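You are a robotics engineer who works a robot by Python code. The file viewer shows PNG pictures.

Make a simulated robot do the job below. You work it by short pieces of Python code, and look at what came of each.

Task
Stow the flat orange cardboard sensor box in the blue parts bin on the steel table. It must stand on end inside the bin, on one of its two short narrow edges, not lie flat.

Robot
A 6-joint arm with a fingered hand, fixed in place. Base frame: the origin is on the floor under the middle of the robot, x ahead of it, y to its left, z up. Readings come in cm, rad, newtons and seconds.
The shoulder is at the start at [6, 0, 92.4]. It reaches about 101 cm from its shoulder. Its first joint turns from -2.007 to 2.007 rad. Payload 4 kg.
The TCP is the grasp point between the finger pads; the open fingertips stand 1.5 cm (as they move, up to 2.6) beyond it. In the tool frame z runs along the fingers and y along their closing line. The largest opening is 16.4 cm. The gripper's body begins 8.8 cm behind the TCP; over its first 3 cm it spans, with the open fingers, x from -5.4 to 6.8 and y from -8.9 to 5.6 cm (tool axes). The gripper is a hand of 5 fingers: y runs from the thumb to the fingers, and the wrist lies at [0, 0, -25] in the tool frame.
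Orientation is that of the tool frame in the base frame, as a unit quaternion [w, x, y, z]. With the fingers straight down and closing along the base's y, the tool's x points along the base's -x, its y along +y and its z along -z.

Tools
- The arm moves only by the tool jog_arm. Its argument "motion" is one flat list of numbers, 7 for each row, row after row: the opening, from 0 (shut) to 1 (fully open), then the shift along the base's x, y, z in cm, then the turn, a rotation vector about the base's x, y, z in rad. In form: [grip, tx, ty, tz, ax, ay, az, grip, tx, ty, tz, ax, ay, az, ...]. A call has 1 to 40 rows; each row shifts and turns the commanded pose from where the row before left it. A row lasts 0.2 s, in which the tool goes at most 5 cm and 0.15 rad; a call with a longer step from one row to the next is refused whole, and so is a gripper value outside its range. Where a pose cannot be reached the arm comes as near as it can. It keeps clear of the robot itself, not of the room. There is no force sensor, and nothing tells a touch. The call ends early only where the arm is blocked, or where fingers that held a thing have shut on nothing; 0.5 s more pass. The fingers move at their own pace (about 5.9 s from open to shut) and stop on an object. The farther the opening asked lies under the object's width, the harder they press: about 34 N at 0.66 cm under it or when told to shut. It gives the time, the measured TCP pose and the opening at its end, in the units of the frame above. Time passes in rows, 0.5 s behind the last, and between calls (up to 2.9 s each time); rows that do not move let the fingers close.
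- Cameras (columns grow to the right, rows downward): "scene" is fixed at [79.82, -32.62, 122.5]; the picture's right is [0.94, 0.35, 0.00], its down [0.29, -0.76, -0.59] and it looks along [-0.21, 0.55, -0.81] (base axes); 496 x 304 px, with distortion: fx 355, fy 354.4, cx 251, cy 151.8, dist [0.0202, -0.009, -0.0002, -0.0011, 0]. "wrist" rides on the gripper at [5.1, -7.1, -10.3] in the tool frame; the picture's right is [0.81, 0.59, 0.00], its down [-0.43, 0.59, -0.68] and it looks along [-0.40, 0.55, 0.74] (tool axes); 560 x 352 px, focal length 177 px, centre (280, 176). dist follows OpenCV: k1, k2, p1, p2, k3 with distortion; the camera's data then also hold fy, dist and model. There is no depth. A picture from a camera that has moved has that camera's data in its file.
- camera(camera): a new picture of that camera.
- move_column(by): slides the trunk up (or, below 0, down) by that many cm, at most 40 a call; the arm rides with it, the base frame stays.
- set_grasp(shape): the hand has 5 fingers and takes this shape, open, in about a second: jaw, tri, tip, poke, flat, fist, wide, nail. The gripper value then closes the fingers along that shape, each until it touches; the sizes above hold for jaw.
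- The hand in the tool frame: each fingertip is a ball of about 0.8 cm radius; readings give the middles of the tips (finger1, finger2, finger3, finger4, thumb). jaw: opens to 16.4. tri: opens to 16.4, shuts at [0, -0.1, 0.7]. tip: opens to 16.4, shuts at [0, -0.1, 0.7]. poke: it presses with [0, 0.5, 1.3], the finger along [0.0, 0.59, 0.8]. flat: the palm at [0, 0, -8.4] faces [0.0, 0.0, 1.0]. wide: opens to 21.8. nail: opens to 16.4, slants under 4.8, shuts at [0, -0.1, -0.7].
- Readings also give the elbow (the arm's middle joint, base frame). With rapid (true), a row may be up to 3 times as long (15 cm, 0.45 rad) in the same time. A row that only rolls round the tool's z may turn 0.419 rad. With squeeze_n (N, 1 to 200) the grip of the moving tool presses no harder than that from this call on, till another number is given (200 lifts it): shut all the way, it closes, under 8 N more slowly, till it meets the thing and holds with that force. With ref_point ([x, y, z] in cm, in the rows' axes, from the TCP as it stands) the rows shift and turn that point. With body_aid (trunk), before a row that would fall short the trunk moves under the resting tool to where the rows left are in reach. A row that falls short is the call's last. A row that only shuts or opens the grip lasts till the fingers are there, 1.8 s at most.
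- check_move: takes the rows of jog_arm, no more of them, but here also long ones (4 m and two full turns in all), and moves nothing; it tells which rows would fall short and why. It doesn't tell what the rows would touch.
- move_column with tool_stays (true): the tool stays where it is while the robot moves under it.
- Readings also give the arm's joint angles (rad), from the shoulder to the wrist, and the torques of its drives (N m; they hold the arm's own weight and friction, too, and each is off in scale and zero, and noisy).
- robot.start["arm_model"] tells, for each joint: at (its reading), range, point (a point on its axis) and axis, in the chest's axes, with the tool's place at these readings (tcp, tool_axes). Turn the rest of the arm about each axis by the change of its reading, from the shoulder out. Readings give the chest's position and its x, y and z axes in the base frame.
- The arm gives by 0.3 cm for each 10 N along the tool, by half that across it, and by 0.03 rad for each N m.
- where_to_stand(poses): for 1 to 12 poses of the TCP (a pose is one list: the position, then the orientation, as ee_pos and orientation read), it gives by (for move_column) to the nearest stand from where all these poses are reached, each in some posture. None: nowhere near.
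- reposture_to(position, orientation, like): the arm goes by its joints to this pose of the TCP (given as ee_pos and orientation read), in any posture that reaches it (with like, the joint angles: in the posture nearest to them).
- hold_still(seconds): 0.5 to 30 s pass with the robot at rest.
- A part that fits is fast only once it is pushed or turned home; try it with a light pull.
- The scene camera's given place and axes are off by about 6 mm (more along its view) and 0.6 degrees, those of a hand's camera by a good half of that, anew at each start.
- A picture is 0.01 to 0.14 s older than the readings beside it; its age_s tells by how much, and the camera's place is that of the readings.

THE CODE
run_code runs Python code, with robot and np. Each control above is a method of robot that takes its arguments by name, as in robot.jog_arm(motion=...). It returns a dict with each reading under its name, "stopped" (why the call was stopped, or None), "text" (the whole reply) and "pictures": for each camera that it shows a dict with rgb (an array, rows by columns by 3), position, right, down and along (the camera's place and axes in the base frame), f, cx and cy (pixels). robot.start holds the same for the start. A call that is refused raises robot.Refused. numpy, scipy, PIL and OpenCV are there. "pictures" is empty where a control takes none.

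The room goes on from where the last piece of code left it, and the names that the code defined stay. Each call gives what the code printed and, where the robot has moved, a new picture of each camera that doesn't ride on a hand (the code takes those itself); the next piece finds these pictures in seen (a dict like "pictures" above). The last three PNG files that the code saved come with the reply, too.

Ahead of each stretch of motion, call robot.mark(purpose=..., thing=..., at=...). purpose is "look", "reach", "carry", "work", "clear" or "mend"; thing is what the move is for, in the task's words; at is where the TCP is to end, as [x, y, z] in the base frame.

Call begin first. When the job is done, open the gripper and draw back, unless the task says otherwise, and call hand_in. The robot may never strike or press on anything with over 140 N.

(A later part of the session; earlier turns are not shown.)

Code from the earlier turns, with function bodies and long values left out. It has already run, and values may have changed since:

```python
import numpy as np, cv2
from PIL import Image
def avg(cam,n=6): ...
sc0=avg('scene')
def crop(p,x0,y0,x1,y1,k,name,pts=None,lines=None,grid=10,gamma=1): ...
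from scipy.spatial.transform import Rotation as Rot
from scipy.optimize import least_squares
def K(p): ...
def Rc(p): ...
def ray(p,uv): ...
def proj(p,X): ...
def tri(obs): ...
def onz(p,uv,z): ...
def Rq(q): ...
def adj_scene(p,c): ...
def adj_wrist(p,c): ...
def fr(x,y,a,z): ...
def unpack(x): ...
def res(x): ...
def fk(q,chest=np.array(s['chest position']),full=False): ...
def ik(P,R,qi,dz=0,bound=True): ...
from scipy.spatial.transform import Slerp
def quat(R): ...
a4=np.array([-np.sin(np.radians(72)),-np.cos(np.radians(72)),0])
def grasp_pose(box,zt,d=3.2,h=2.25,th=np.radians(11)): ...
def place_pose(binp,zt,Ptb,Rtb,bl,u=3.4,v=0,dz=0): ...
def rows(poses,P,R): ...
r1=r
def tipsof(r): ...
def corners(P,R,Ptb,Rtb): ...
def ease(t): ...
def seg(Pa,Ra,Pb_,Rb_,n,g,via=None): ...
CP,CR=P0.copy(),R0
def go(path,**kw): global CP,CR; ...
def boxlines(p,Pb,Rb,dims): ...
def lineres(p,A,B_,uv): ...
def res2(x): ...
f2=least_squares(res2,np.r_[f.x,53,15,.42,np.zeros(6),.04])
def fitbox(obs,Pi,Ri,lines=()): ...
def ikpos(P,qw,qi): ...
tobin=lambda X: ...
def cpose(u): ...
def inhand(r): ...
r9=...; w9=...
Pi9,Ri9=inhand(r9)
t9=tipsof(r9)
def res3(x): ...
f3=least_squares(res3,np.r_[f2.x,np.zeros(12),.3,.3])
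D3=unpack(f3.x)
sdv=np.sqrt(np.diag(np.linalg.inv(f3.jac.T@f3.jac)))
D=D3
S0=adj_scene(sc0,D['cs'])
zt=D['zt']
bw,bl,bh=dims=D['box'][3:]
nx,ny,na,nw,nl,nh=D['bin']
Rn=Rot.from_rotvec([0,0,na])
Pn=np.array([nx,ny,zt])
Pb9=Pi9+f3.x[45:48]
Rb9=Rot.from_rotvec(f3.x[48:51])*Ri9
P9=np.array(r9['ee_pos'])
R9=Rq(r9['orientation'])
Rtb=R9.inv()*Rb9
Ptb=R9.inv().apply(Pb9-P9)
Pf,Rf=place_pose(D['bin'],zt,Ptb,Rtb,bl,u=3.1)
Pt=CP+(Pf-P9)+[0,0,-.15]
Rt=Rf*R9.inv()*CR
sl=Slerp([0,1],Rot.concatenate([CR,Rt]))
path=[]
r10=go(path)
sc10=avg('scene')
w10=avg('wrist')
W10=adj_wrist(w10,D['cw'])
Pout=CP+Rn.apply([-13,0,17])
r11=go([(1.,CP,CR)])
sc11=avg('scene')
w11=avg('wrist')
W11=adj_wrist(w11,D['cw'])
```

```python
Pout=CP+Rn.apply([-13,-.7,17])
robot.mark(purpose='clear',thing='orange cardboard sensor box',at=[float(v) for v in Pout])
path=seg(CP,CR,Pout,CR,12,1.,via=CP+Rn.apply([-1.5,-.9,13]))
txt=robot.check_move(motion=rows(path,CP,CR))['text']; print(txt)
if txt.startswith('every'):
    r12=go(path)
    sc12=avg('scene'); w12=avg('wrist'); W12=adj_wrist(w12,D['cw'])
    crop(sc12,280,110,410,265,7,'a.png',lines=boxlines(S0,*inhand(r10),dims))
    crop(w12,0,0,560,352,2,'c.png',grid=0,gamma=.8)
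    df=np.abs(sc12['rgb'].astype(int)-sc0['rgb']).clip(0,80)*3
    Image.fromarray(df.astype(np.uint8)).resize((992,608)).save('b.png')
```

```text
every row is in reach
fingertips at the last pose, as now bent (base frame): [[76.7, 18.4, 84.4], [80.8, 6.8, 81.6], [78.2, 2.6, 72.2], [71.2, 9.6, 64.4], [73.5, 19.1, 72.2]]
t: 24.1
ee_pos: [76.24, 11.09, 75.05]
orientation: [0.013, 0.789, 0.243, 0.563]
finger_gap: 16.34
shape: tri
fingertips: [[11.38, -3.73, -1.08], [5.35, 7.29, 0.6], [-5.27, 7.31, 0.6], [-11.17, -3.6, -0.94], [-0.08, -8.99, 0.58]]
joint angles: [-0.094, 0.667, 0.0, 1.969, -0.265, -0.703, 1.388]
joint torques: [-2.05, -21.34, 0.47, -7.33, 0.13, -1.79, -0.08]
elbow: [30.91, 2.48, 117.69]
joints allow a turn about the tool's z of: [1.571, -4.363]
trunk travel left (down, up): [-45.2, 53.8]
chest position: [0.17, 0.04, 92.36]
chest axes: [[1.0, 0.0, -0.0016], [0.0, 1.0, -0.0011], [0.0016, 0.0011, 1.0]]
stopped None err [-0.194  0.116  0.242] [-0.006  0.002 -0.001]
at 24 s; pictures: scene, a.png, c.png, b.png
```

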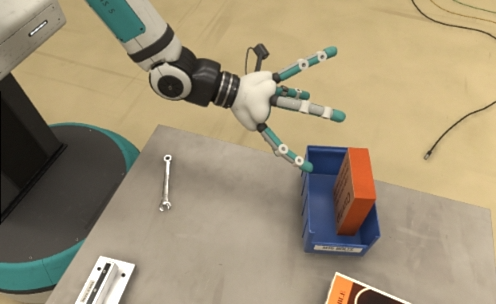

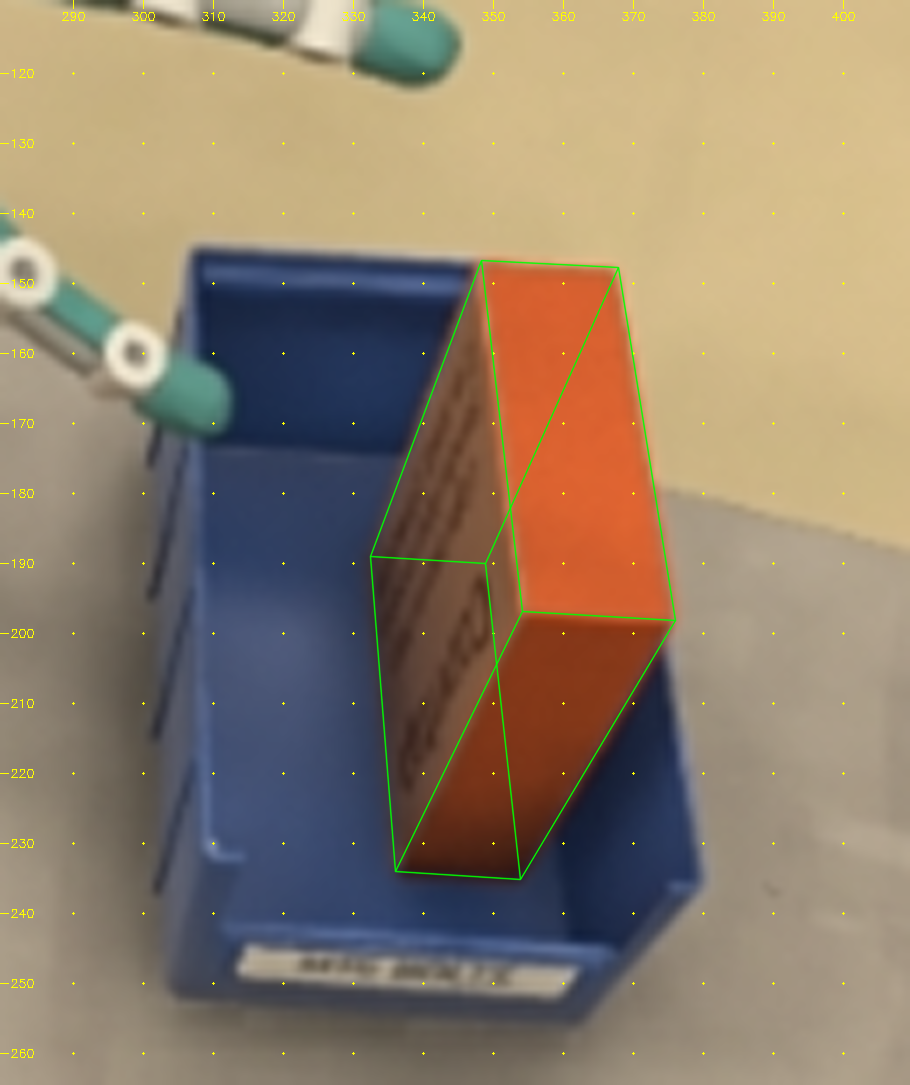

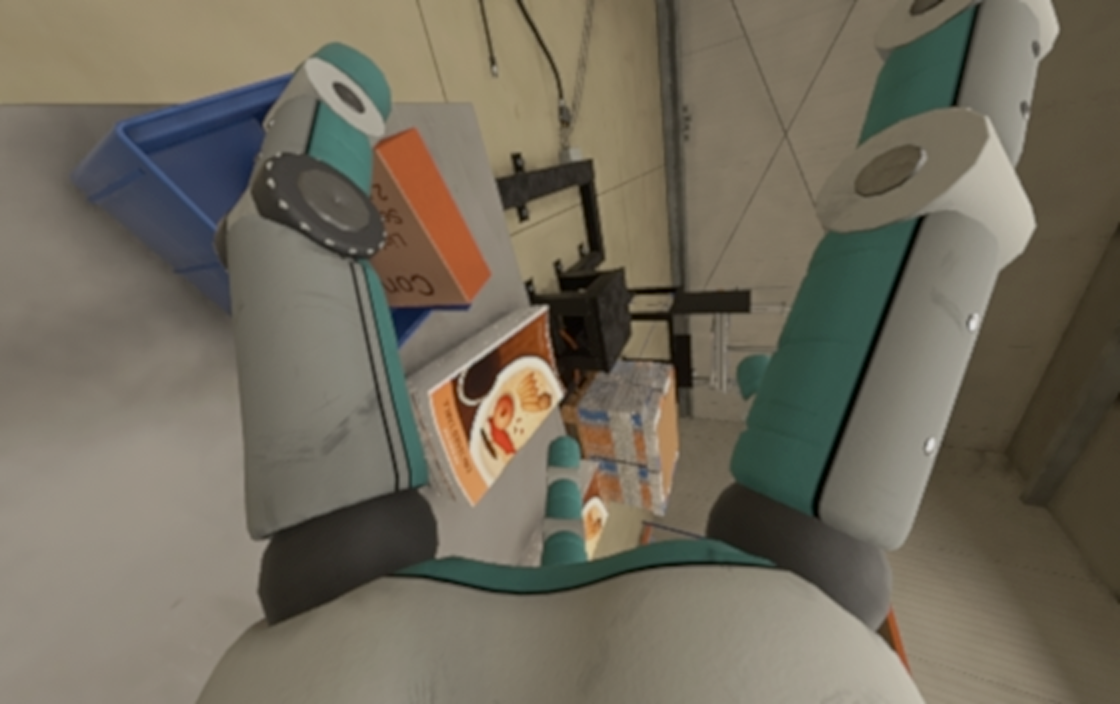

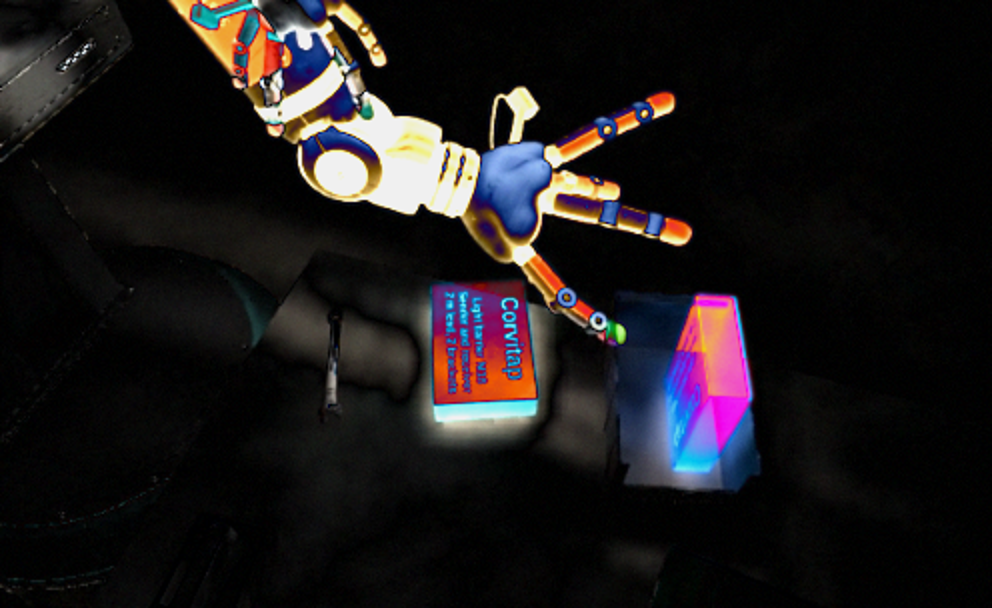

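Request:
hand_in()

```text
Handed in.
```

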